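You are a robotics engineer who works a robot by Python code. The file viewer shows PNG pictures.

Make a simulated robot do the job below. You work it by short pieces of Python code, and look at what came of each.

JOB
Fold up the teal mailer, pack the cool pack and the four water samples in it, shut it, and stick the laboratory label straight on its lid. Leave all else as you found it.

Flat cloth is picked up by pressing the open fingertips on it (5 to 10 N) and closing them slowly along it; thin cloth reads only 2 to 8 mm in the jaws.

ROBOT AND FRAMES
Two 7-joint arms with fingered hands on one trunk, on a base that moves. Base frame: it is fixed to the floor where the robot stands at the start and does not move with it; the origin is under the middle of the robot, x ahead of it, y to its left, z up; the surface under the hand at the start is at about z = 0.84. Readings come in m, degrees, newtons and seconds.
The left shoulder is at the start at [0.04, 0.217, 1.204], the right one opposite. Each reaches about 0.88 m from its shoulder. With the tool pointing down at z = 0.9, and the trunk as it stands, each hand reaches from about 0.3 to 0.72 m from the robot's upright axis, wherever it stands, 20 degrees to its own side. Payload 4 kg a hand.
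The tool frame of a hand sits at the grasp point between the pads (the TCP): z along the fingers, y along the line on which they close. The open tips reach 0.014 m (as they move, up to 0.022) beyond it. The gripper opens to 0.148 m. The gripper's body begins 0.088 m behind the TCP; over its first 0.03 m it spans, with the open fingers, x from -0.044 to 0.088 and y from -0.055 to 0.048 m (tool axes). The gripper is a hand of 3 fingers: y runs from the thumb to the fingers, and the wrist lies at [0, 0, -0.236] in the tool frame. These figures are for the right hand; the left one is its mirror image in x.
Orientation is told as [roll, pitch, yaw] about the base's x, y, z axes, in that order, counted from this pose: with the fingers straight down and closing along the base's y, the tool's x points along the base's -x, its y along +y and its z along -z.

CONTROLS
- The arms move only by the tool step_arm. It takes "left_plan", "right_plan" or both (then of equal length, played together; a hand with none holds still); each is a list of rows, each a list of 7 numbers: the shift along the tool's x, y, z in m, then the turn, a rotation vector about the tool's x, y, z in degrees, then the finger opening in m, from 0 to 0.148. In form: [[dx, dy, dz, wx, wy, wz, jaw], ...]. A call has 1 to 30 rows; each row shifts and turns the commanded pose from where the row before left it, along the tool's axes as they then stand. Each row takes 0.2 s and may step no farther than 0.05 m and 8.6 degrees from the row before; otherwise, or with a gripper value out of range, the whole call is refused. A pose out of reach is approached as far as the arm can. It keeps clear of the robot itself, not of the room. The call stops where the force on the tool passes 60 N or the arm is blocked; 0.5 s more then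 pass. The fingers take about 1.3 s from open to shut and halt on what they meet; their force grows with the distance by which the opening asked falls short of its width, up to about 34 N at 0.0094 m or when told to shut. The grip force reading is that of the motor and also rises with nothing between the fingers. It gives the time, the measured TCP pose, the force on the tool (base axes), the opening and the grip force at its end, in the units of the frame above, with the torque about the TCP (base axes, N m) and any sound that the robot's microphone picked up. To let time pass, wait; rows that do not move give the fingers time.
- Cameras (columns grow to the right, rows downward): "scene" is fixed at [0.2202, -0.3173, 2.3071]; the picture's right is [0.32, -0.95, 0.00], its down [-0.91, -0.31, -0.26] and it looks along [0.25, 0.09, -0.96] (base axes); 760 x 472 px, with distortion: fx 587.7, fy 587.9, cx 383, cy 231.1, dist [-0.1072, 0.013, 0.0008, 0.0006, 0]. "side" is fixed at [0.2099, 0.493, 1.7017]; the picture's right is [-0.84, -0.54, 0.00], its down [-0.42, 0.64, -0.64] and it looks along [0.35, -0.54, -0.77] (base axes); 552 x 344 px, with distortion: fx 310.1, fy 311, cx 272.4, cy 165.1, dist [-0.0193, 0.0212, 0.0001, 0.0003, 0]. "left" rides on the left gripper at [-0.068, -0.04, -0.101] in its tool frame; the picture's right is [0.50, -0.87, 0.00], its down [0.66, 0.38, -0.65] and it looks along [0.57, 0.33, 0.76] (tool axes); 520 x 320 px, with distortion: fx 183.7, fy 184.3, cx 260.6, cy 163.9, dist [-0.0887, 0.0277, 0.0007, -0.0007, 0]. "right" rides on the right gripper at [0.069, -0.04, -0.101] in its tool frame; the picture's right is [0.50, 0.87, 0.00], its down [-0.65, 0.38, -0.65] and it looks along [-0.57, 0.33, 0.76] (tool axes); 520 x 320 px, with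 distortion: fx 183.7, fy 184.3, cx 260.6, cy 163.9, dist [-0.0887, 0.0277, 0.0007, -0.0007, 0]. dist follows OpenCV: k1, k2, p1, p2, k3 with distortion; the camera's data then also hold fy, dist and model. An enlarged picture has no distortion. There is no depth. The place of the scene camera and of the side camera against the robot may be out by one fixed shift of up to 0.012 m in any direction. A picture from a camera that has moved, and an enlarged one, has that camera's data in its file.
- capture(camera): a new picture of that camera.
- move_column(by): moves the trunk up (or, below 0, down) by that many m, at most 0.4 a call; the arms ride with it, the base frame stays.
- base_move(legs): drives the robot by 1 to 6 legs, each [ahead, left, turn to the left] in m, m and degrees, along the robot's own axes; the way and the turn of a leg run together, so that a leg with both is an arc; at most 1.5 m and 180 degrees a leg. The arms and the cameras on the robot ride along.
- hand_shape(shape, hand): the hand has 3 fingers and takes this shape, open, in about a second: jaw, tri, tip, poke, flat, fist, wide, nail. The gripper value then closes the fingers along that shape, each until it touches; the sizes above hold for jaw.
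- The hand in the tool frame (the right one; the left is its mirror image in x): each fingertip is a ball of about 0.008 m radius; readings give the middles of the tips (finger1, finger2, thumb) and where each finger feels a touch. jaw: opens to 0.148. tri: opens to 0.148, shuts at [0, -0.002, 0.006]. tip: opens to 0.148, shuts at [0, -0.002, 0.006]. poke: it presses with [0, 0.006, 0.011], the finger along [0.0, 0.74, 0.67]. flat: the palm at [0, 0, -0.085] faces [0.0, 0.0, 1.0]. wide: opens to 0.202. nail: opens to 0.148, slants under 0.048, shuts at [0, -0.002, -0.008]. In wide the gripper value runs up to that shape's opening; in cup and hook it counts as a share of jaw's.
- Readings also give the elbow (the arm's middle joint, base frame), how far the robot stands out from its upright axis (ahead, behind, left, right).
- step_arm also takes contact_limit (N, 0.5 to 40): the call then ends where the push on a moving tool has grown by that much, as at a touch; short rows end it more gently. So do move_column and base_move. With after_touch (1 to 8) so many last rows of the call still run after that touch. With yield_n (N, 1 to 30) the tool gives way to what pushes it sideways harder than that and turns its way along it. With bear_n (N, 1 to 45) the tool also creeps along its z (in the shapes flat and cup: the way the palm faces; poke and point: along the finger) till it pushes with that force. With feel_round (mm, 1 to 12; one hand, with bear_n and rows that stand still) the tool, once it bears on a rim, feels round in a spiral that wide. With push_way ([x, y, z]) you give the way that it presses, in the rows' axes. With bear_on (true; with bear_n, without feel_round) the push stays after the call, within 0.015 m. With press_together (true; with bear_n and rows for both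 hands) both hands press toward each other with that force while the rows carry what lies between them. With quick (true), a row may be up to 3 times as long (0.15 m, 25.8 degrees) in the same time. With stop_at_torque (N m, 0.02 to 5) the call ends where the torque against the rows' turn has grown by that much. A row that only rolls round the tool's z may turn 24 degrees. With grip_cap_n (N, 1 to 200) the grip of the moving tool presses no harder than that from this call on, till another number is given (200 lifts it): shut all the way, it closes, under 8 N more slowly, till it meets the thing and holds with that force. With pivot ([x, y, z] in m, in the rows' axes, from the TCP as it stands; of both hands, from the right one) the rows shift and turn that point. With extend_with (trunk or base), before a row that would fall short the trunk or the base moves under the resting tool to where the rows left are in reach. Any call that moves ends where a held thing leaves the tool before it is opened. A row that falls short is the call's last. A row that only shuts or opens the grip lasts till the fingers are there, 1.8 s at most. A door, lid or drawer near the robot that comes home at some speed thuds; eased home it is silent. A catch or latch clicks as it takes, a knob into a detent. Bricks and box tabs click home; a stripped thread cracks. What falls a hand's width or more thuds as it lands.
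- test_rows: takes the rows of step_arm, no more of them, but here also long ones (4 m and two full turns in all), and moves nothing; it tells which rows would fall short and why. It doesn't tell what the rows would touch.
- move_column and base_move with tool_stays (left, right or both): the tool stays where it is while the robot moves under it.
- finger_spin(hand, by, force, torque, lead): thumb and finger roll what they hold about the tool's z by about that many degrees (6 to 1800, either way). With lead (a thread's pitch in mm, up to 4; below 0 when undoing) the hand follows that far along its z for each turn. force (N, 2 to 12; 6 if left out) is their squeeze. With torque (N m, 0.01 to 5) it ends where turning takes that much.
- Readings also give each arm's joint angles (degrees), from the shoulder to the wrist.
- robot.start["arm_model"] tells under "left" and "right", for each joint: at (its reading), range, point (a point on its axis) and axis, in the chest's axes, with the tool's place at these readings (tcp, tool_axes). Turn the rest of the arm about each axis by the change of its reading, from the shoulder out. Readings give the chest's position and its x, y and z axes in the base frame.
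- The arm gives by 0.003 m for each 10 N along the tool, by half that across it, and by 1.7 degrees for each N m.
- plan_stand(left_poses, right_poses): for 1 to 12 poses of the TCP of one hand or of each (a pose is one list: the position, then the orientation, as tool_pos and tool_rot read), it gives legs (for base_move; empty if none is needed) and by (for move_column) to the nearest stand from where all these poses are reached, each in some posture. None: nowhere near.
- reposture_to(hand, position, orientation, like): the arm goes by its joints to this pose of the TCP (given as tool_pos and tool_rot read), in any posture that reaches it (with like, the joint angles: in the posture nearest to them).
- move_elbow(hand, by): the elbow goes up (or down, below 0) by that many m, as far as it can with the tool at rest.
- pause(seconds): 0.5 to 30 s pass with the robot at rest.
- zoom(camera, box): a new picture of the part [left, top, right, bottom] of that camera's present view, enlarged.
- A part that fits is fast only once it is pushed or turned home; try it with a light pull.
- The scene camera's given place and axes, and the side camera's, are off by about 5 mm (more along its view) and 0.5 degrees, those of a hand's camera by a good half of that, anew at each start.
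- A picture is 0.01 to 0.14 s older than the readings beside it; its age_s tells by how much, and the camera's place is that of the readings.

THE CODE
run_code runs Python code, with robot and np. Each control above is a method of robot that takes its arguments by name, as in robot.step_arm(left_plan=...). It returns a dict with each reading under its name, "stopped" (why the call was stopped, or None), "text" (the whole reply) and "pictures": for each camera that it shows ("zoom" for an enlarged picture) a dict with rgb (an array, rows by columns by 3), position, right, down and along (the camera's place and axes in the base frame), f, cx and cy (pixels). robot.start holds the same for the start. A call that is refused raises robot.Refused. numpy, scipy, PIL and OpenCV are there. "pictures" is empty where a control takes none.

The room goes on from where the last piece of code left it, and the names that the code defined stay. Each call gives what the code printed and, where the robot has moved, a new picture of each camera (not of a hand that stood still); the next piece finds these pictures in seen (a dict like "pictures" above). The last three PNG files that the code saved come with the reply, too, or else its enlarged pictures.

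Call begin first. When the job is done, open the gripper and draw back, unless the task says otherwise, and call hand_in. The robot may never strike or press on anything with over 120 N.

Request:
begin()

```text
The code runs in /workdir/runs/start0.
clock: 0.0
left_tool_pos: [0.4529, -0.0132, 1.0722]
left_tool_rot: [0.1, 0.1, 0.0]
left_contact_force: [0.9, 0.6, 0.1]
left_moment: [-0.01, 0.01, -0.02]
left_gripper_width: 0.1479
left_gripper_force: 0.1
left_shape: jaw
left_fingertips: [[-0.0708, 0.0414, 0.0059], [0.0715, 0.0409, 0.0068], [0.0, -0.0822, 0.0061]]
left_joint angles: [101.0, 11.7, -84.9, 96.1, -118.5, 118.2, -44.4]
left_elbow: [0.3949, 0.2637, 1.2729]
right_tool_pos: [0.3737, -0.3349, 1.1083]
right_tool_rot: [0.2, 0.0, 0.0]
right_contact_force: [0.0, -0.4, 0.7]
right_moment: [-0.01, 0.01, -0.04]
right_gripper_width: 0.1476
right_gripper_force: 0.0
right_shape: jaw
right_fingertips: [[0.0713, 0.0411, 0.0064], [-0.0711, 0.0408, 0.006], [-0.0001, -0.0822, 0.0056]]
right_joint angles: [-16.9, 135.8, 16.0, 121.0, -74.5, 75.4, 104.8]
right_elbow: [0.1471, -0.4622, 1.4517]
trunk travel left (down, up): [-0.375, 0.131]
robot x, y, heading: [0.0022, -0.0007, -0.1]
stands out: [0.547, 0.276, 0.315, 0.548]
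chest position: [0.0045, -0.0015, 1.2038]
chest axes: [[1.0, 0.0, -0.004], [0.0, 1.0, 0.0014], [0.004, -0.0014, 1.0]]
at 0 s; pictures: scene, right, left, side
```

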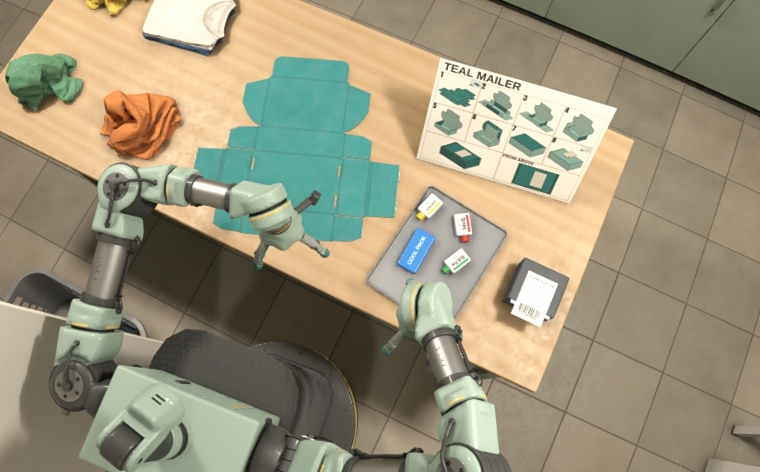

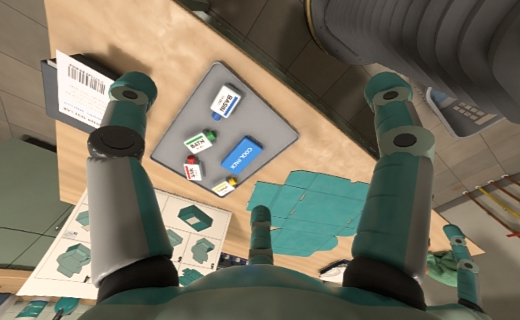

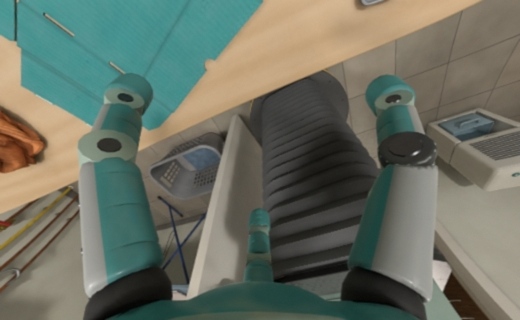

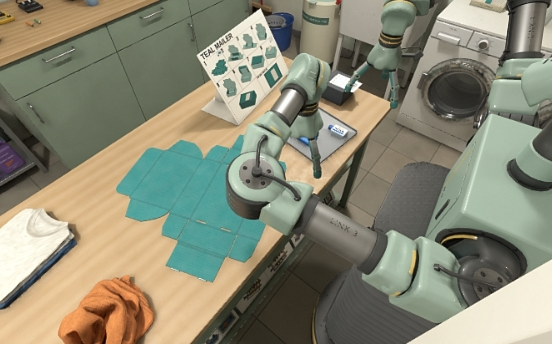

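```python
import json
from PIL import Image
print(robot.start.keys())
print(json.dumps(robot.start['arm_model']))
for k,v in robot.start['pictures'].items():
    print(k,{a:(b if a!='rgb' else b.shape) for a,b in v.items()})
def save(p,name):
    Image.fromarray(np.asarray(p['rgb']).astype(np.uint8)).save(name)
z=robot.zoom(camera='scene',box=[410,50,625,210]); print(z['text']); save(z['pictures']['zoom'],'a.png')
z=robot.zoom(camera='scene',box=[180,45,410,255]); save(z['pictures']['zoom'],'b.png')
z=robot.zoom(camera='scene',box=[360,180,590,330]); save(z['pictures']['zoom'],'c.png')
print({a:(b if a!='rgb' else b.shape) for a,b in z['pictures']['zoom'].items()})
```

```text
dict_keys(['stopped', 'text', 'clock', 'left_tool_pos', 'left_tool_rot', 'left_contact_force', 'left_moment', 'left_gripper_width', 'left_gripper_force', 'left_shape', 'left_fingertips', 'left_joint angles', 'left_elbow', 'right_tool_pos', 'right_tool_rot', 'right_contact_force', 'right_moment', 'right_gripper_width', 'right_gripper_force', 'right_shape', 'right_fingertips', 'right_joint angles', 'right_elbow', 'trunk travel left (down, up)', 'robot x, y, heading', 'stands out', 'chest position', 'chest axes', 'pictures', 'arm_model'])
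{"left": {"at": [100.97, 11.66, -84.89, 96.09, -118.54, 118.22, -44.36], "range": [[-66.0, 170.0], [-23.0, 147.0], [-147.0, 147.0], [2.0, 144.0], [-164.0, 164.0], [-164.0, 164.0], [-172.0, 172.0]], "point": [[0.0351, 0.1481, 0.0008], [0.0351, 0.2183, 0.0007], [0.1404, 0.2404, 0.0215], [0.3914, 0.2628, 0.0739], [0.4276, 0.1777, 0.0895], [0.4422, -0.0096, 0.1097], [0.4425, -0.0097, 0.0547]], "axis": [[0.0, -1.0, 0.0014], [-0.1943, 0.0014, 0.9809], [-0.9607, -0.2023, -0.19], [0.2112, -0.0886, -0.9734], [-0.0772, 0.9913, -0.107], [0.6152, 0.6068, 0.5033], [-0.0071, 0.0021, 1.0]], "slides": [false, false, false, false, false, false, false], "tcp": [0.4438, -0.0101, -0.126], "tool_axes": [[-1.0, -0.0005, -0.0071], [-0.0005, 1.0, -0.0021], [0.0071, -0.0021, -1.0]]}, "right": {"at": [-16.92, 135.81, 15.95, 121.04, -74.51, 75.43, 104.83], "range": [[-66.0, 170.0], [-23.0, 147.0], [-147.0, 147.0], [2.0, 144.0], [-164.0, 164.0], [-164.0, 164.0], [-172.0, 172.0]], "point": [[0.0351, -0.1447, 0.0012], [0.0351, -0.2148, 0.0013], [0.0577, -0.2911, 0.0766], [0.1397, -0.4631, 0.2497], [0.225, -0.4311, 0.2274], [0.3629, -0.3315, 0.1454], [0.3633, -0.3315, 0.0904]], "axis": [[0.0, -1.0, 0.0014], [-0.9579, 0.0004, 0.2871], [0.2059, -0.696, 0.6878], [-0.0708, 0.6905, 0.7199], [0.7301, 0.5276, -0.4342], [-0.2183, 0.8365, -0.5026], [0.007, -0.001, -1.0]], "slides": [false, false, false, false, false, false, false], "tcp": [0.3646, -0.3317, -0.0903], "tool_axes": [[-1.0, -0.0002, -0.007], [-0.0002, 1.0, -0.001], [0.007, -0.001, -1.0]]}}
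scene {'position': array([ 0.2202, -0.3173,  2.3071]), 'right': array([ 0.3242, -0.946 ,  0.    ]), 'down': array([-0.9127, -0.3128, -0.2629]), 'along': array([ 0.2487,  0.0852, -0.9648]), 'f': 587.7, 'cx': 383.0, 'cy': 231.1, 'fy': 587.9, 'dist': array([-0.1072,  0.013 ,  0.0008,  0.0006,  0.    ]), 'model': 'radial', 'age_s': 0.088, 'rgb': (472, 760, 3)}
right {'position': array([ 0.3058, -0.3753,  1.2091]), 'right': array([-0.4992,  0.8665,  0.0025]), 'down': array([0.6565, 0.3763, 0.6538]), 'along': array([ 0.5656,  0.328 , -0.7566]), 'f': 183.7, 'cx': 260.6, 'cy': 163.9, 'fy': 184.3, 'dist': array([-0.0887,  0.0277,  0.0007, -0.0007,  0.    ]), 'model': 'radial', 'age_s': 0.023, 'rgb': (320, 520, 3)}
left {'position': array([ 0.5201, -0.0531,  1.1736]), 'right': array([-0.5001, -0.866 , -0.0013]), 'down': array([-0.6544,  0.377 ,  0.6555]), 'along': array([-0.5672,  0.3286, -0.7552]), 'f': 183.7, 'cx': 260.6, 'cy': 163.9, 'fy': 184.3, 'dist': array([-0.0887,  0.0277,  0.0007, -0.0007,  0.    ]), 'model': 'radial', 'age_s': 0.035, 'rgb': (320, 520, 3)}
side {'position': array([0.2099, 0.493 , 1.7017]), 'right': array([-0.84  , -0.5426,  0.    ]), 'down': array([-0.4166,  0.6449, -0.6407]), 'along': array([ 0.3476, -0.5382, -0.7678]), 'f': 310.1, 'cx': 272.4, 'cy': 165.1, 'fy': 311.0, 'dist': array([-0.0193,  0.0212,  0.0001,  0.0003,  0.    ]), 'model': 'radial', 'age_s': 0.069, 'rgb': (344, 552, 3)}
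2.86 times; it has an f, cx and cy of its own
{'position': array([ 0.2202, -0.3173,  2.3071]), 'right': array([ 0.3242, -0.946 ,  0.    ]), 'down': array([-0.9127, -0.3128, -0.2629]), 'along': array([ 0.2487,  0.0852, -0.9648]), 'f': 1824.5, 'cx': 89.3, 'cy': 160.8, 'age_s': 0.088, 'rgb': (473, 760, 3)}
at 0 s; pictures: a.png, b.png, c.png
```

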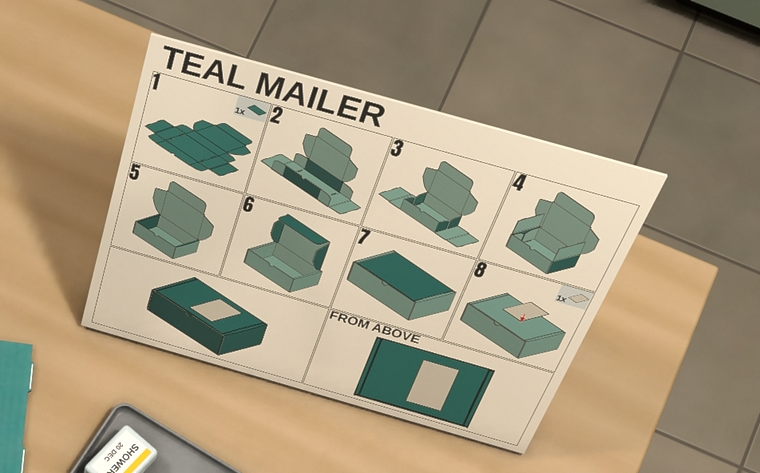

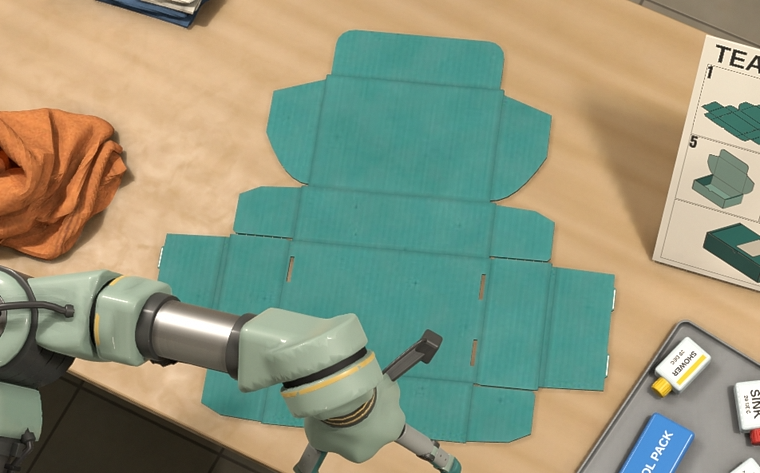

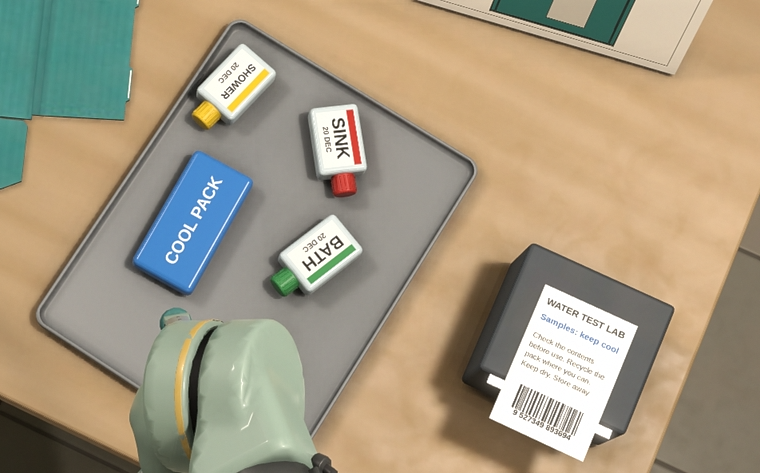

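```python
z=robot.zoom(camera='scene',box=[435,68,525,124]); save(z['pictures']['zoom'],'a.png')
z=robot.zoom(camera='scene',box=[510,90,610,152]); save(z['pictures']['zoom'],'b.png')
z=robot.zoom(camera='scene',box=[425,100,525,162]); save(z['pictures']['zoom'],'c.png')
```

```text
at 0 s; pictures: a.png, b.png, c.png
```

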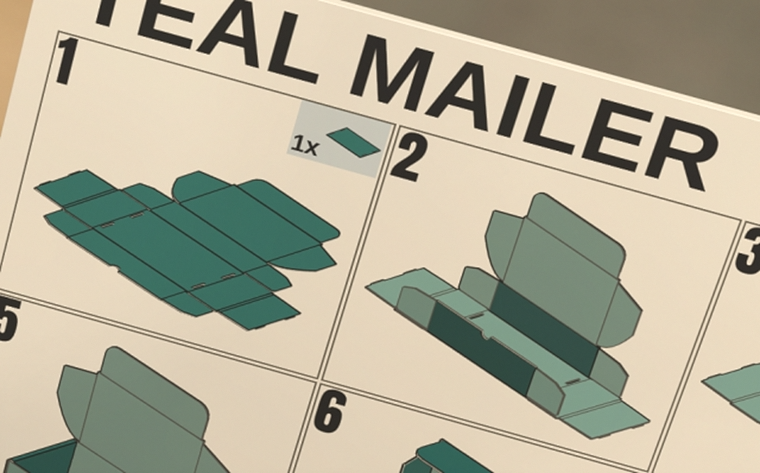

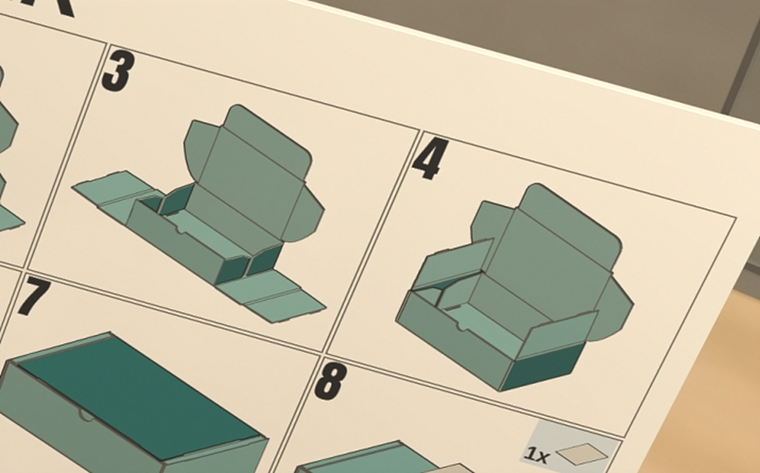

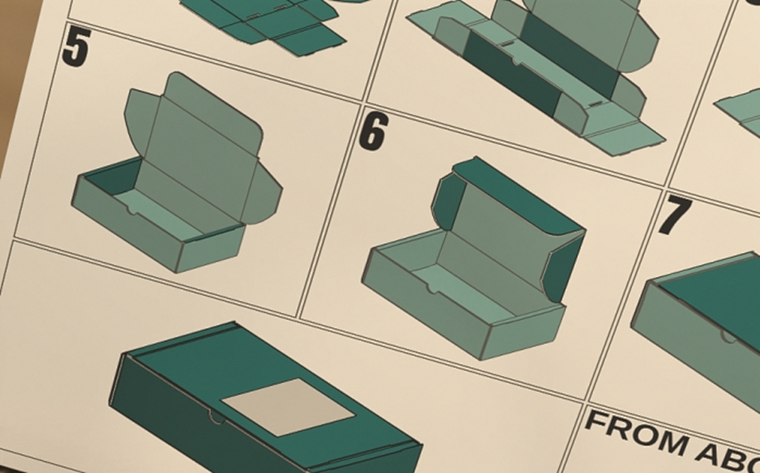

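```python
z=robot.zoom(camera='scene',box=[495,125,605,200]); save(z['pictures']['zoom'],'a.png')
z=robot.zoom(camera='side',box=[280,55,400,160]); save(z['pictures']['zoom'],'b.png')
z=robot.zoom(camera='side',box=[105,130,300,290]); save(z['pictures']['zoom'],'c.png')
```

```text
at 0 s; pictures: a.png, b.png, c.png
```

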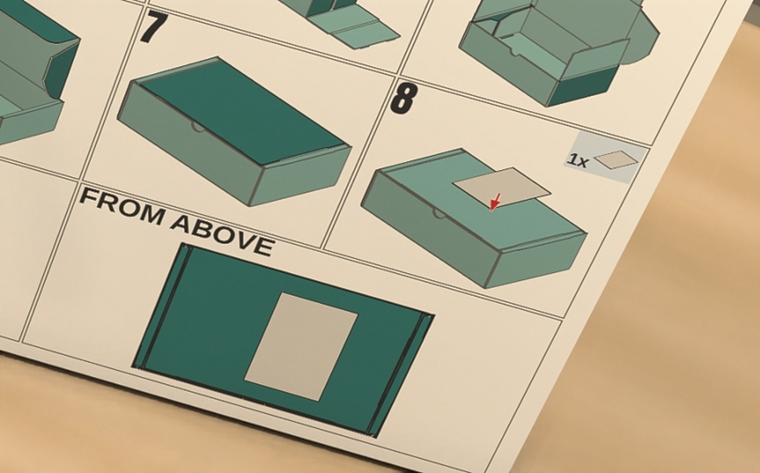

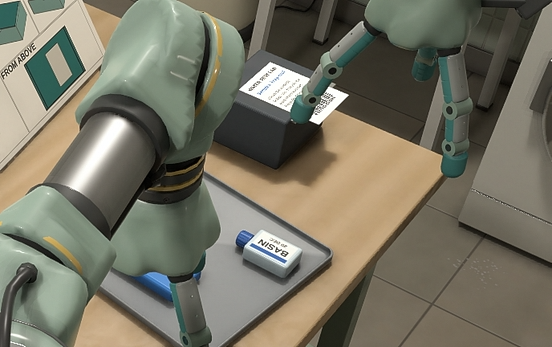

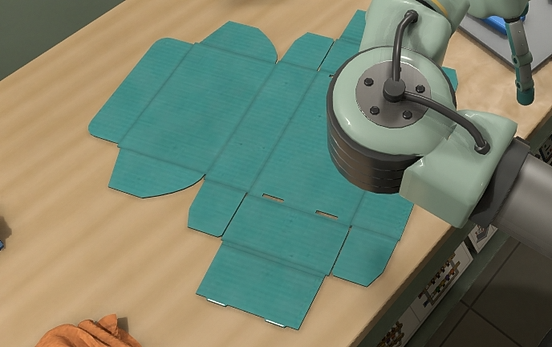

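```python
import cv2, time
from scipy.spatial.transform import Rotation as Rot, Slerp
from PIL import ImageDraw
R0=np.diag([-1.,1,-1])
S={}
def upd(r):
    for k,v in r.items():
        if k not in('pictures','text'): S[k]=v
    return r
upd(robot.start)
def rpy2R(rpy): return Rot.from_euler('xyz',rpy,degrees=True).as_matrix()@R0
def R2rpy(R): return Rot.from_matrix(R@R0.T).as_euler('xyz',degrees=True)
def pose(h): return np.array(S[h+'_tool_pos'],float), rpy2R(S[h+'_tool_rot'])
JAW={'left':0.148,'right':0.148}
def rows_between(p0,Ra,p1,Rb,j0,j1,n):
    rows=[];pp=np.array(p0,float);Rp=Ra
    rv=Rot.from_matrix(Ra.T@Rb).as_rotvec()
    for i in range(1,n+1):
        t=i/n
        p=np.array(p0)+(np.array(p1)-np.array(p0))*t
        R=Ra@Rot.from_rotvec(rv*t).as_matrix()
        d=Rp.T@(p-pp); w=Rot.from_matrix(Rp.T@R).as_rotvec(degrees=True)
        rows.append([*map(float,d),*map(float,w),float(j0+(j1-j0)*t)])
        pp=p;Rp=R
    return rows
def nsteps(p0,Ra,p1,Rb,step,astep):
    return max(1,int(np.ceil(np.linalg.norm(np.array(p1)-p0)/step-1e-6)),int(np.ceil(np.degrees(Rot.from_matrix(Ra.T@Rb).magnitude())/astep-1e-6)))
def brief(h=None):
    for k in ([h] if h else ['left','right']):
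        print(k[0].upper(),'p',S[k+'_tool_pos'],'r',S[k+'_tool_rot'],'F',S[k+'_contact_force'],'w',S[k+'_gripper_width'],'g',S[k+'_gripper_force'])
def unproj(pic,uv):
    uv=np.array(uv,float).reshape(-1,2)
    K=np.array([[pic['f'],0,pic['cx']],[0,pic.get('fy',pic['f']),pic['cy']],[0,0,1]])
    if 'dist' in pic: n=cv2.undistortPointsIter(uv.reshape(-1,1,2),K,np.array(pic['dist']),None,None,(3,50,1e-9)).reshape(-1,2)
    else: n=(uv-[pic['cx'],pic['cy']])/pic['f']
    d=n[:,:1]*pic['right']+n[:,1:]*pic['down']+pic['along']
    return d/np.linalg.norm(d,axis=1,keepdims=True)
def onz(pic,uv,z):
    d=unproj(pic,uv); c=np.array(pic['position'])
    return c+d*((z-c[2])/d[:,2:3])
def proj(pic,P):
    P=np.array(P,float).reshape(-1,3)-pic['position']
    Q=np.stack([P@pic['right'],P@pic['down'],P@pic['along']],1)
    K=np.array([[pic['f'],0,pic['cx']],[0,pic.get('fy',pic['f']),pic['cy']],[0,0,1]])
    return cv2.projectPoints(Q,np.zeros(3),np.zeros(3),K,np.array(pic.get('dist',np.zeros(5)),float))[0].reshape(-1,2)
def tri(obs):
    A=np.zeros((3,3));b=np.zeros(3)
    L=[]
    for pic,uv in obs:
        d=unproj(pic,uv)[0];c=np.array(pic['position']);M=np.eye(3)-np.outer(d,d);A+=M;b+=M@c;L.append((M,c))
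    p=np.linalg.solve(A,b)
    return p,[float(np.linalg.norm(M@(p-c))) for M,c in L]
def path_rows(h,wps,step=0.04,astep=8):
    p,R=pose(h);j=JAW[h];rows=[]
    for w in wps:
        p1=p if w[0] is None else np.array(w[0],float)
        R1=R if len(w)<2 or w[1] is None else (rpy2R(w[1]) if np.ndim(w[1])==1 else np.array(w[1]))
        j1=j if len(w)<3 or w[2] is None else w[2]
        n=nsteps(p,R,p1,R1,step,astep)
        if len(w)>3: n=max(n,w[3])
        rows+=rows_between(p,R,p1,R1,j,j1,n);p,R,j=p1,R1,j1
    return rows
def go(h,wps,step=0.04,astep=8,quiet=False,**kw):
    rows=path_rows(h,wps,step,astep)
    for i in range(0,len(rows),30):
        r=upd(robot.step_arm(**{h+'_plan':rows[i:i+30]},**kw)); JAW[h]=rows[i:i+30][-1][6]
        if r['stopped']: print('STOPPED:',r['stopped']);break
    if not quiet: brief(h)
    return r
def test(h,wps):
    rows=path_rows(h,wps,0.5,60)
    r=robot.test_rows(**{h+'_plan':rows}); print(r['text']); return r
print(test('left',[([0.42,0.30,1.12],[0,0,0])]))
r=go('left',[([0.42,0.33,1.12],[0,0,0])]); print(r['text'])
```

```text
every row is in reach
left fingertips at the last pose, as now bent (base frame): [[0.489, 0.342, 1.116], [0.347, 0.342, 1.115], [0.418, 0.219, 1.116]]
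{'stopped': None, 'text': 'every row is in reach\nleft fingertips at the last pose, as now bent (base frame): [[0.489, 0.342, 1.116], [0.347, 0.342, 1.115], [0.418, 0.219, 1.116]]', 'every row is in reach': '', 'left fingertips at the last pose, as now bent (base frame)': [[0.489, 0.342, 1.116], [0.347, 0.342, 1.115], [0.418, 0.219, 1.116]], 'pictures': {}}
STOPPED: stopped in row 8 (left hand): the arm was blocked (upper arm on something outside); the commanded pose is now the measured one
L p [0.4302, 0.2103, 1.1054] r [0.0, 0.1, 0.0] F [-0.4, 0.9, 0.0] w 0.1479 g 0.1
clock: 2.0
left_tool_pos: [0.4302, 0.2103, 1.1054]
left_tool_rot: [0.0, 0.1, 0.0]
left_contact_force: [-0.4, 0.9, 0.0]
left_moment: [-0.03, 0.0, 0.02]
left_gripper_width: 0.1479
left_gripper_force: 0.1
left_shape: jaw
left_fingertips: [[-0.0708, 0.0414, 0.0059], [0.0715, 0.0409, 0.0068], [0.0, -0.0822, 0.0061]]
left_joint angles: [107.9, 45.8, -87.4, 113.7, -114.5, 122.3, -62.7]
left_elbow: [0.3024, 0.4564, 1.2924]
right_tool_pos: [0.3738, -0.3349, 1.1082]
right_tool_rot: [0.3, 0.0, 0.0]
right_contact_force: [0.1, 0.8, 0.1]
right_moment: [0.01, 0.0, 0.0]
right_gripper_width: 0.1476
right_gripper_force: 0.0
right_shape: jaw
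right_fingertips: [[0.0713, 0.0411, 0.0064], [-0.0711, 0.0408, 0.006], [-0.0001, -0.0822, 0.0056]]
right_joint angles: [-16.9, 135.7, 15.9, 121.1, -74.5, 75.4, 104.8]
right_elbow: [0.1443, -0.4641, 1.4498]
left joints allow a turn about the tool's z of: [110.0, -260.0]
the left upper arm leant on something, up to 25 N
trunk travel left (down, up): [-0.376, 0.13]
robot x, y, heading: [0.0022, -0.0007, -0.1]
stands out: [0.525, 0.276, 0.521, 0.548]
chest position: [0.006, -0.0015, 1.205]
chest axes: [[1.0, 0.0001, -0.0046], [0.0, 1.0, 0.0012], [0.0046, -0.0012, 1.0]]
stops so far: 1
stopped in row 8 (left hand): the arm was blocked (upper arm on something outside); the commanded pose is now the measured one
at 2 s; pictures: scene, left, side
```

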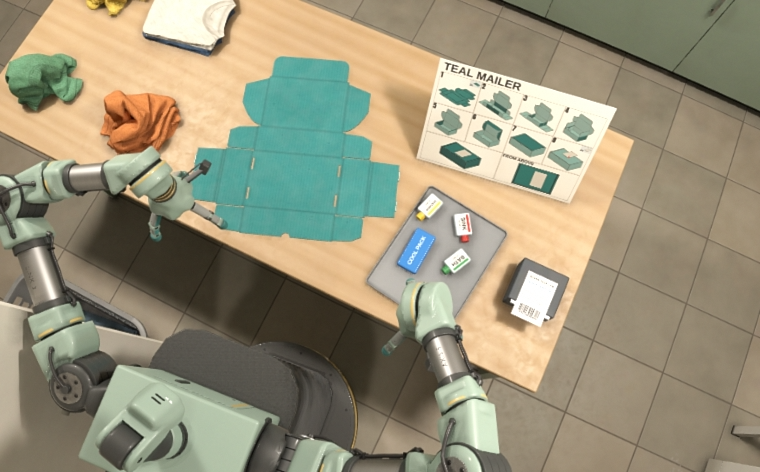

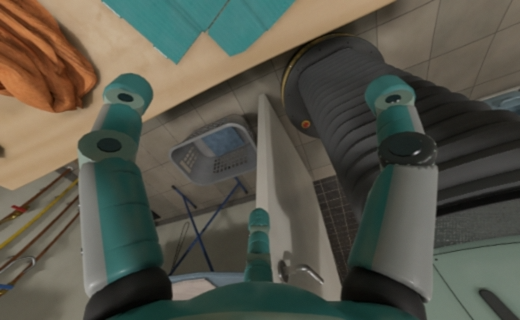

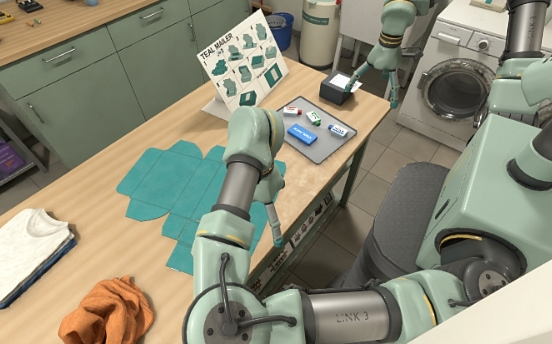

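```python
P=dict(seen)
print(onz(P['left'],[(263,95),(255,200)],0))
for uv in [(160,342),(80,321),(2,301)]:
    print(uv,[onz(P['scene'],uv,z)[0].round(3) for z in (0,0.5,1.0,1.3)])
for uv in [(552,265),(500,305),(440,344)]:
    print(uv,[onz(P['side'],uv,z)[0].round(3) for z in (0,0.5,1.0,1.3,1.6)])
r=go('left',[([0.46,0.15,1.11],[0,0,0])],step=0.02); print(S['left_elbow'], r['text'][-400:])
```

```text
[[ 0.10519697  0.37530471  0.        ]
 [-0.81242863  0.99069483  0.        ]]
(160, 342) [array([0.101, 0.572, 0.   ]), array([0.127, 0.379, 0.5  ]), array([0.153, 0.186, 1.   ]), array([0.168, 0.071, 1.3  ])]
(80, 321) [array([0.064, 0.921, 0.   ]), array([0.098, 0.652, 0.5  ]), array([0.132, 0.384, 1.   ]), array([0.152, 0.223, 1.3  ])]
(2, 301) [array([0.021, 1.282, 0.   ]), array([0.064, 0.935, 0.5  ]), array([0.107, 0.589, 1.   ]), array([0.133, 0.381, 1.3  ])]
(552, 265) [array([-0.739, -0.941,  0.   ]), array([-0.46 , -0.519,  0.5  ]), array([-0.181, -0.098,  1.   ]), array([-0.014,  0.155,  1.3  ]), array([0.153, 0.407, 1.6  ])]
(500, 305) [array([-0.527, -0.548,  0.   ]), array([-0.311, -0.242,  0.5  ]), array([-0.094,  0.064,  1.   ]), array([0.036, 0.247, 1.3  ]), array([0.166, 0.431, 1.6  ])]
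(440, 344) [array([-0.311, -0.195,  0.   ]), array([-0.158,  0.007,  0.5  ]), array([-0.005,  0.209,  1.   ]), array([0.087, 0.331, 1.3  ]), array([0.179, 0.452, 1.6  ])]
L p [0.458, 0.1506, 1.1115] r [0.0, 0.1, 0.0] F [0.3, 0.2, -1.4] w 0.1479 g 0.0
[0.3392, 0.4043, 1.3001] .1465, -0.4647, 1.451]
left joints allow a turn about the tool's z of: [110.0, -260.0]
the left upper arm leant on something, up to 5 N
trunk travel left (down, up): [-0.376, 0.13]
robot x, y, heading: [0.0022, -0.0007, -0.1]
stands out: [0.552, 0.276, 0.466, 0.547]
chest position: [0.004, -0.001, 1.2035]
chest axes: [[1.0, 0.0, -0.0039], [0.0, 1.0, 0.0006], [0.0039, -0.0006, 1.0]]
stops so far: 1
at 4 s; pictures: scene, left, side
```

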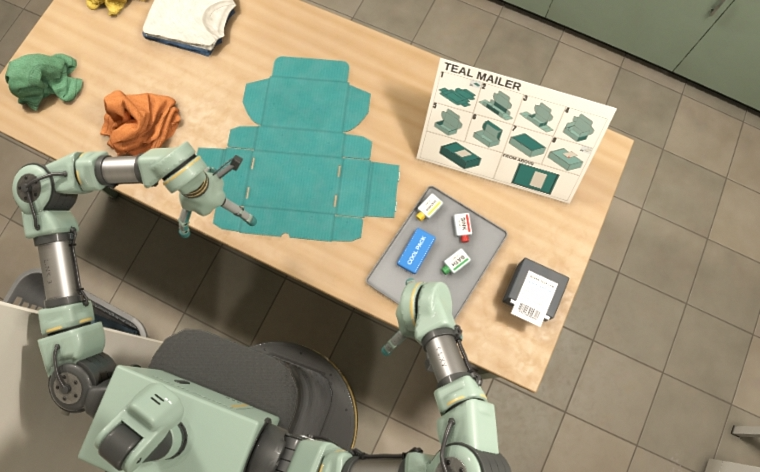

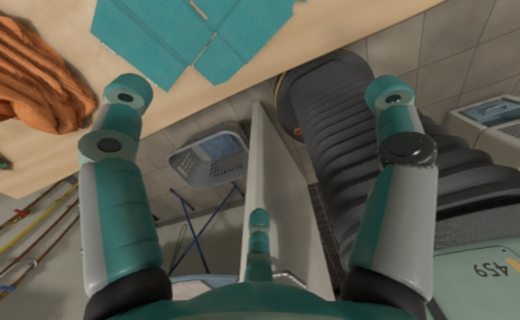

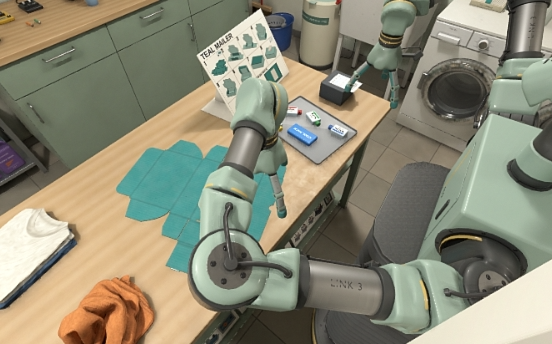

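```python
P=dict(seen)
print(onz(P['scene'],[(0,135),(537,390),(633,141),(300,0)],0.84).round(3))
def topview(pic,z,x0,x1,y0,y1,res=0.001,grid=0.05,name=None):
    # picture: up = +x, right = -y
    xs=np.arange(x1,x0,-res); ys=np.arange(y1,y0,-res)
    X,Y=np.meshgrid(xs,ys,indexing='ij')
    uv=proj(pic,np.stack([X.ravel(),Y.ravel(),np.full(X.size,z)],1)).reshape(*X.shape,2).astype(np.float32)
    im=cv2.remap(np.asarray(pic['rgb']).astype(np.uint8),uv[...,0],uv[...,1],cv2.INTER_CUBIC)
    I=Image.fromarray(im);d=ImageDraw.Draw(I)
    if grid:
        for x in np.arange(np.ceil(x0/grid)*grid,x1,grid):
            v=(x1-x)/res; d.line([(0,v),(8,v)],fill='red'); d.text((10,v-5),'%.2f'%x,fill='red')
            for y in np.arange(np.ceil(y0/grid)*grid,y1,grid):
                u=(y1-y)/res; d.line([(u-2,v),(u+2,v)],fill='red'); d.line([(u,v-2),(u,v+2)],fill='red')
        for y in np.arange(np.ceil(y0/grid)*grid,y1,grid):
            u=(y1-y)/res; d.text((u-12,2),'%.2f'%y,fill='red')
    if name: I.save(name)
    return I
ZS=robot.zoom(camera='scene',box=[180,45,410,255])['pictures']['zoom']; save(ZS,'a.png')
ZD=robot.zoom(camera='side',box=[105,130,300,290])['pictures']['zoom']; save(ZD,'b.png')
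topview(ZS,0.84,0.38,1.05,-0.3,0.4,res=0.0008,name='c.png')
```

```text
[[ 0.513  0.943  0.84 ]
 [ 0.34  -0.674  0.84 ]
 [ 1.067 -0.757  0.84 ]
 [ 1.19   0.275  0.84 ]]
at 4 s; pictures: a.png, b.png, c.png
```

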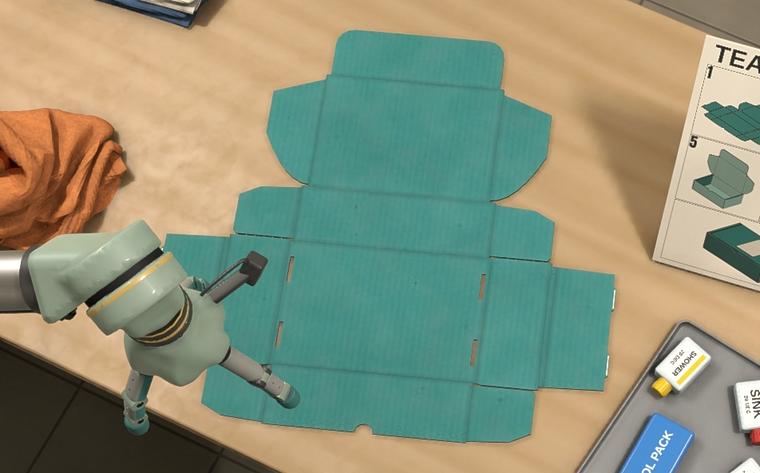

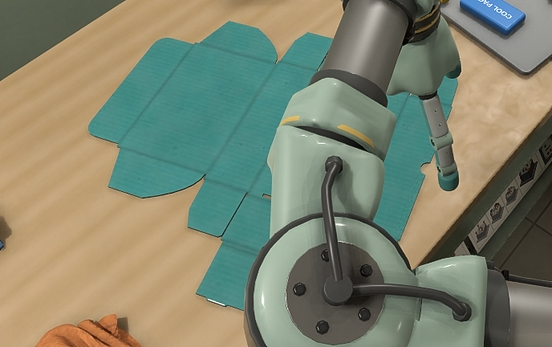

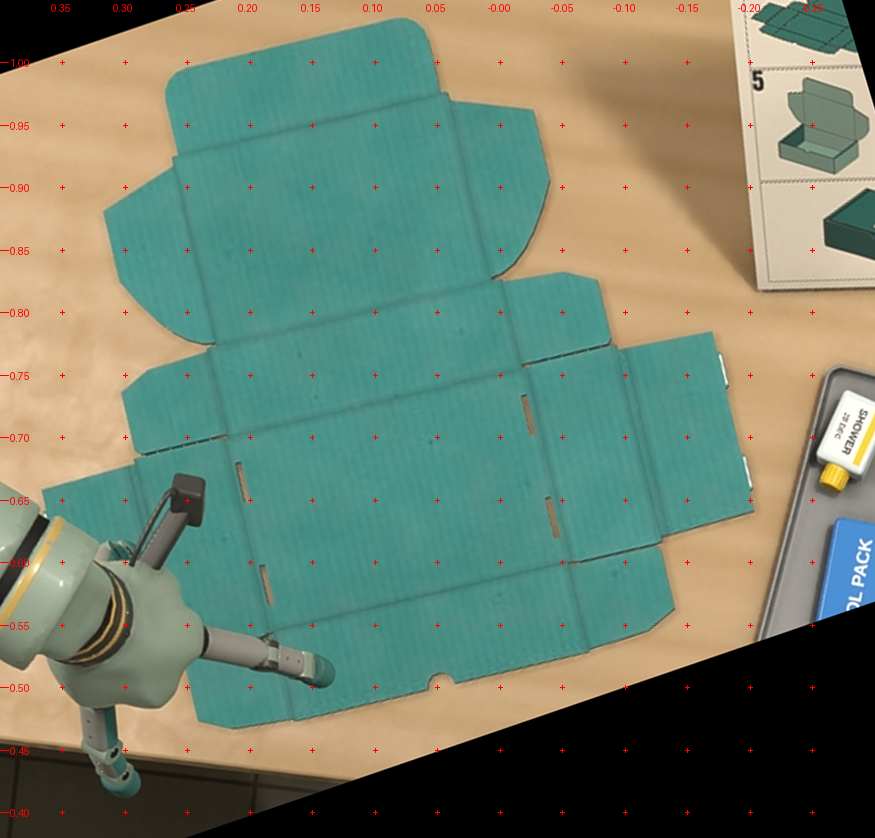

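```python
for z in (0.05,0.15,0.25,0.35):
    q=onz(P['scene'],[(357,430),(340,368),(300,346),(262,343)],z); print(z,q[:,:2].round(3).tolist(),np.linalg.norm(q[:,:2],axis=1).round(3))
z=robot.zoom(camera='side',box=[200,130,470,344]); save(z['pictures']['zoom'],'a.png')
z=robot.zoom(camera='right',box=[230,0,520,200]); save(z['pictures']['zoom'],'b.png')
topview(P['scene'],0.84,0.25,1.2,-0.8,0.8,res=0.0016,grid=0.1,name='c.png')
```

```text
0.05 [[0.053, -0.273], [0.244, -0.138], [0.272, 0.034], [0.234, 0.175]] [0.278 0.281 0.274 0.293]
0.15 [[0.06, -0.275], [0.243, -0.146], [0.269, 0.018], [0.233, 0.154]] [0.282 0.284 0.27  0.279]
0.25 [[0.067, -0.277], [0.242, -0.154], [0.267, 0.003], [0.233, 0.132]] [0.285 0.287 0.267 0.268]
0.35 [[0.075, -0.279], [0.241, -0.162], [0.265, -0.013], [0.232, 0.11]] [0.289 0.29  0.265 0.257]
at 4 s; pictures: a.png, b.png, c.png
```

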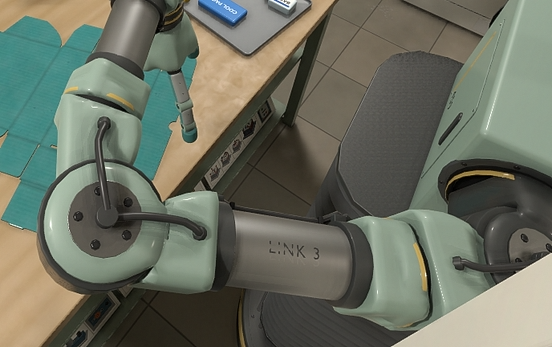

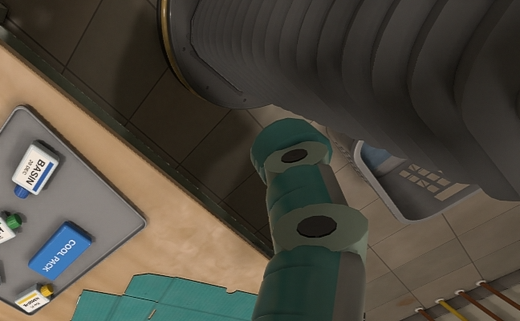

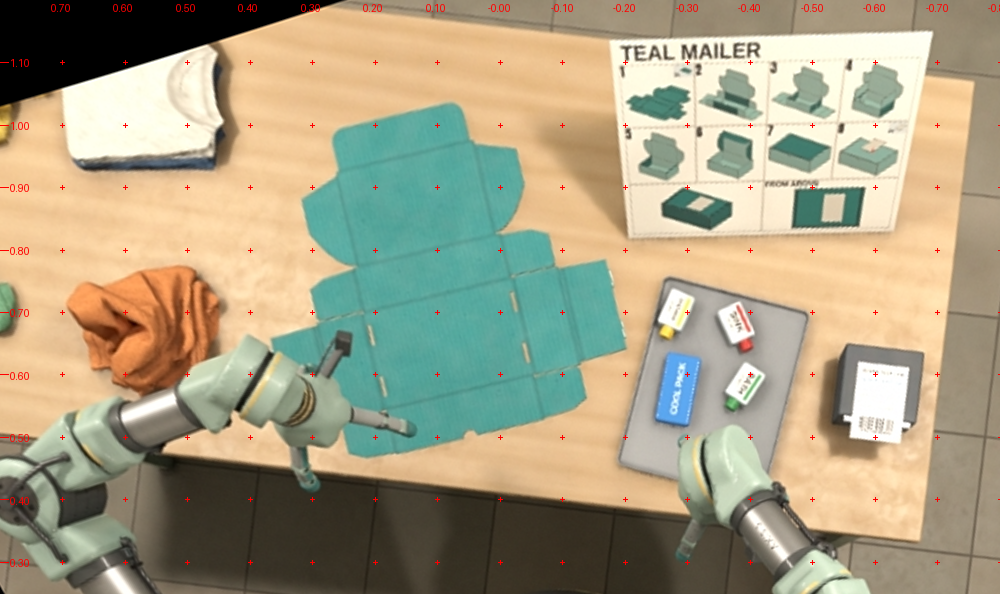

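```python
r=upd(robot.base_move(legs=[[0.10,-0.01,0]])); print(r['text'])
```

```text
clock: 6.4
left_tool_pos: [0.5545, 0.139, 1.1134]
left_tool_rot: [-0.2, -0.3, -0.2]
left_contact_force: [-0.4, 0.1, 0.6]
left_moment: [0.0, -0.02, 0.01]
left_gripper_width: 0.1479
left_gripper_force: 0.0
left_shape: jaw
left_fingertips: [[-0.0708, 0.0414, 0.0059], [0.0715, 0.0409, 0.0068], [0.0, -0.0822, 0.0061]]
left_joint angles: [107.5, 35.5, -87.1, 106.0, -114.7, 121.5, -59.7]
left_elbow: [0.4422, 0.3949, 1.3024]
right_tool_pos: [0.4694, -0.3447, 1.109]
right_tool_rot: [0.3, -0.1, -0.1]
right_contact_force: [0.3, -0.4, -0.3]
right_moment: [-0.01, 0.0, 0.02]
right_gripper_width: 0.1476
right_gripper_force: 0.0
right_shape: jaw
right_fingertips: [[0.0713, 0.0411, 0.0064], [-0.0711, 0.0408, 0.006], [-0.0001, -0.0822, 0.0056]]
right_joint angles: [-16.9, 135.7, 15.9, 121.1, -74.5, 75.4, 104.8]
right_elbow: [0.2426, -0.4767, 1.4514]
trunk travel left (down, up): [-0.376, 0.13]
robot x, y, heading: [0.0993, -0.0093, -0.1]
stands out: [0.55, 0.276, 0.466, 0.547]
chest position: [0.1026, -0.0116, 1.2048]
chest axes: [[1.0, -0.0024, -0.0026], [0.0024, 1.0, 0.0006], [0.0026, -0.0006, 1.0]]
stops so far: 1
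at 6 s; pictures: scene, right, left, side
```

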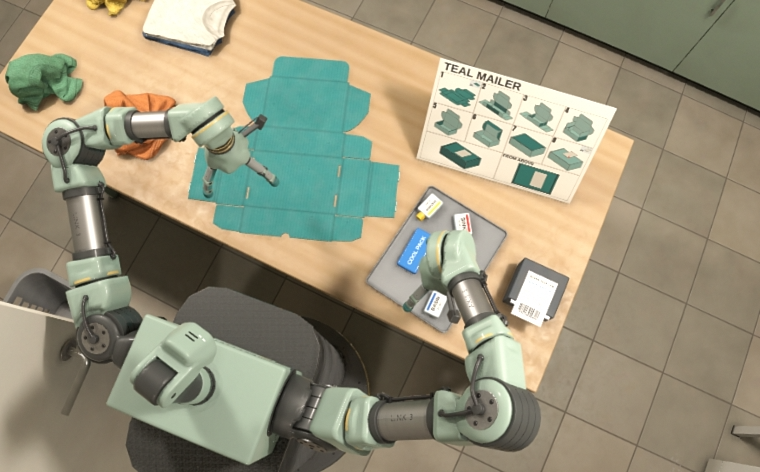

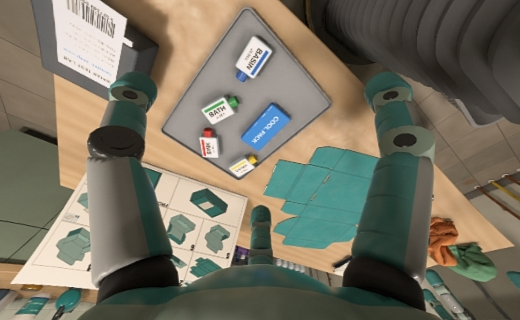

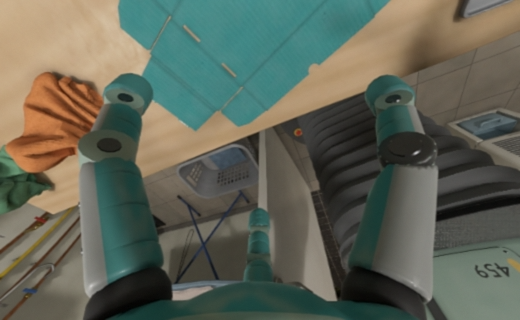

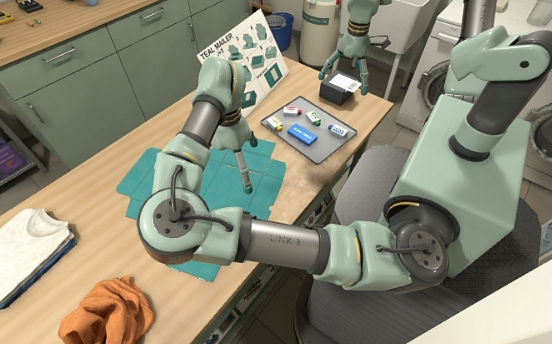

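```python
def jaw(h,w,n=1,**kw):
    r=upd(robot.step_arm(**{h+'_plan':[[0,0,0,0,0,0,w]]*n},**kw)); JAW[h]=w
    if r['stopped']: print('STOPPED',r['stopped'])
    return r
def shape(h,s):
    r=upd(robot.hand_shape(shape=s,hand=h)); JAW[h]=S[h+'_gripper_width'] if s in('poke','flat','fist') else 0.148; JAW[h]=min(max(JAW[h],0),0.148); return r
ims=[]
def zz(cam,box):
    return robot.zoom(camera=cam,box=box)['pictures']['zoom']
def mosaic(ims,name,cols=2,w=None):
    ims=[Image.fromarray(np.asarray(i['rgb']).astype(np.uint8)) if isinstance(i,dict) else i for i in ims]
    if w: ims=[i.resize((w,int(i.height*w/i.width)),Image.LANCZOS) for i in ims]
    W=max(i.width for i in ims);H=max(i.height for i in ims);n=len(ims)
    M=Image.new('RGB',(W*min(cols,n),H*((n+cols-1)//cols)))
    for k,i in enumerate(ims): M.paste(i,((k%cols)*W,(k//cols)*H))
    M.save(name)
def cap(c): return robot.capture(camera=c)['pictures'][c]
for s,w in [('nail',0.048),('nail',0.03),('nail',0.0),('poke',None),('flat',None),('jaw',0.0)]:
    if S['right_shape']!=s: shape('right',s)
    if w is not None: jaw('right',w,2)
    print(s,w,S['right_gripper_width'],S['right_fingertips'])
    ims.append(zz('side',[310,10,400,100])); ims.append(cap('right'))
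mosaic(ims[:6],'a.png');mosaic(ims[6:],'b.png')
```

```text
nail 0.048 0.0484 [[0.0275, 0.0163, -0.0078], [-0.0269, 0.0162, -0.0082], [0.0007, -0.032, -0.0079]]
nail 0.03 0.0282 [[0.0183, 0.0107, -0.0093], [-0.0175, 0.0108, -0.0089], [-0.0004, -0.0214, -0.0076]]
nail 0.0 0.0001 [[0.0047, 0.0024, -0.0079], [-0.005, 0.0027, -0.0081], [0.0001, -0.006, -0.0082]]
poke None 0.0001 [[0.0149, 0.0078, -0.0295], [-0.0147, 0.008, -0.0306], [-0.0006, 0.0034, 0.0048]]
flat None 0.142 [[0.0139, 0.013, 0.0151], [-0.0153, 0.0078, 0.0153], [0.0003, 0.0309, -0.0076]]
jaw 0.0 0.0 [[0.0048, 0.0036, 0.0076], [-0.0051, 0.003, 0.0067], [0.0005, -0.0066, 0.0057]]
at 23 s; pictures: scene, right, side, a.png, b.png
```

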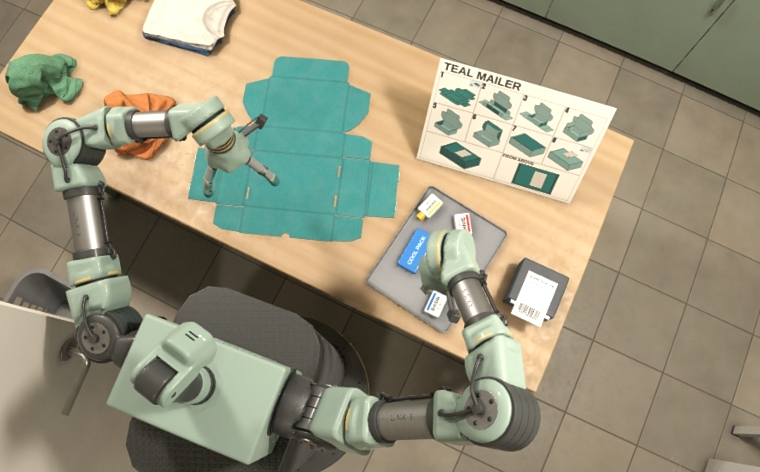

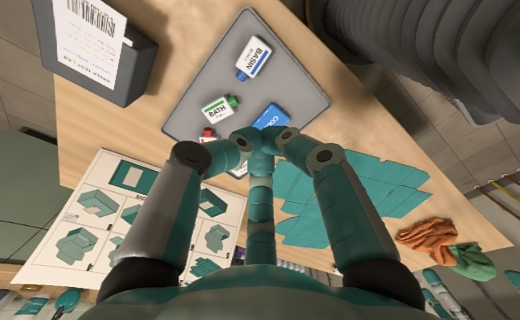

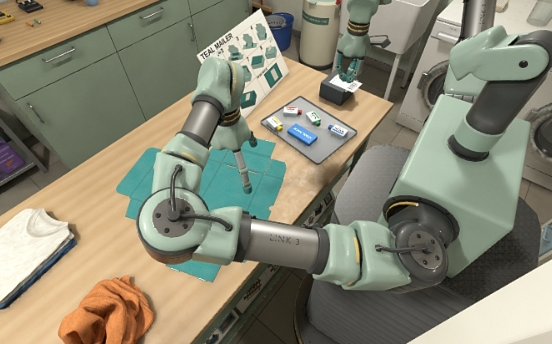

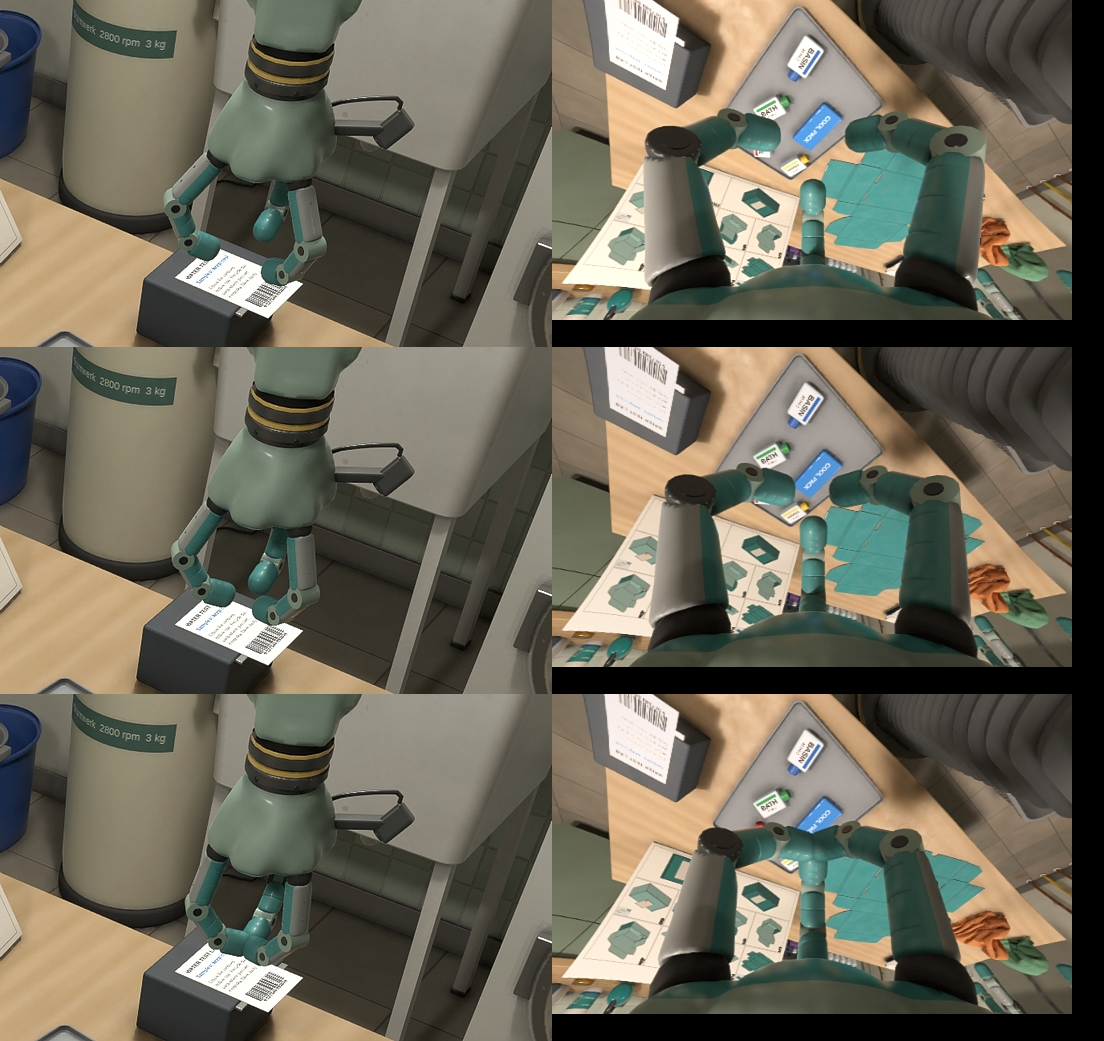

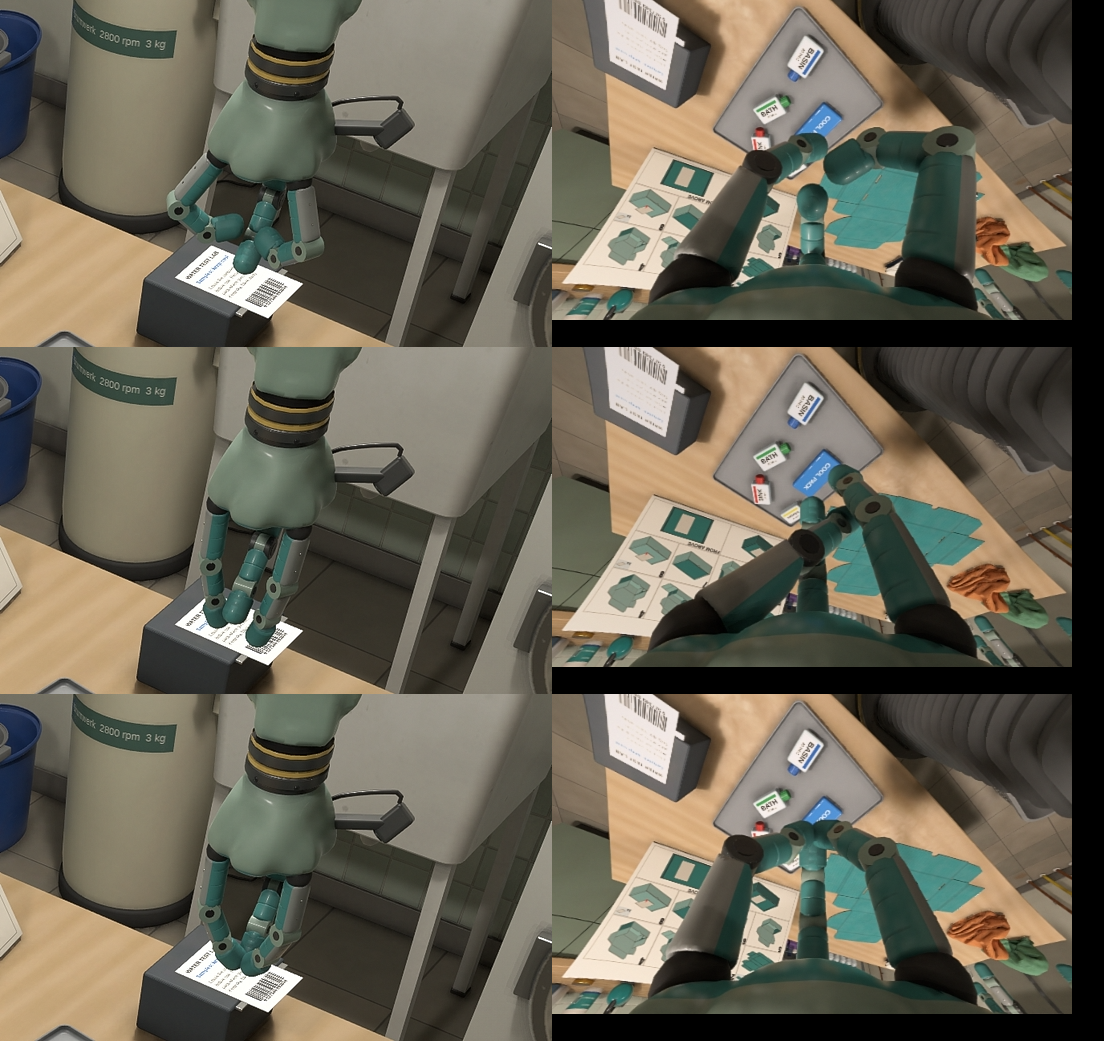

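```python
shape('right','nail'); jaw('right',0.04,2); print(S['right_fingertips'])
a=zz('right',[170,95,350,205]); b=zz('side',[325,55,385,92])
c=zz('side',[160,235,250,291]); d=zz('side',[110,140,210,225])
e=zz('scene',[340,150,420,225]); f=zz('left',[120,20,340,150])
mosaic([a,b],'a.png'); mosaic([c,d],'b.png'); mosaic([e,f],'c.png')
```

```text
[[0.0234, 0.0133, -0.0074], [-0.0225, 0.0141, -0.0075], [-0.0002, -0.0287, -0.0079]]
at 27 s; pictures: scene, right, side, a.png, b.png, c.png
```

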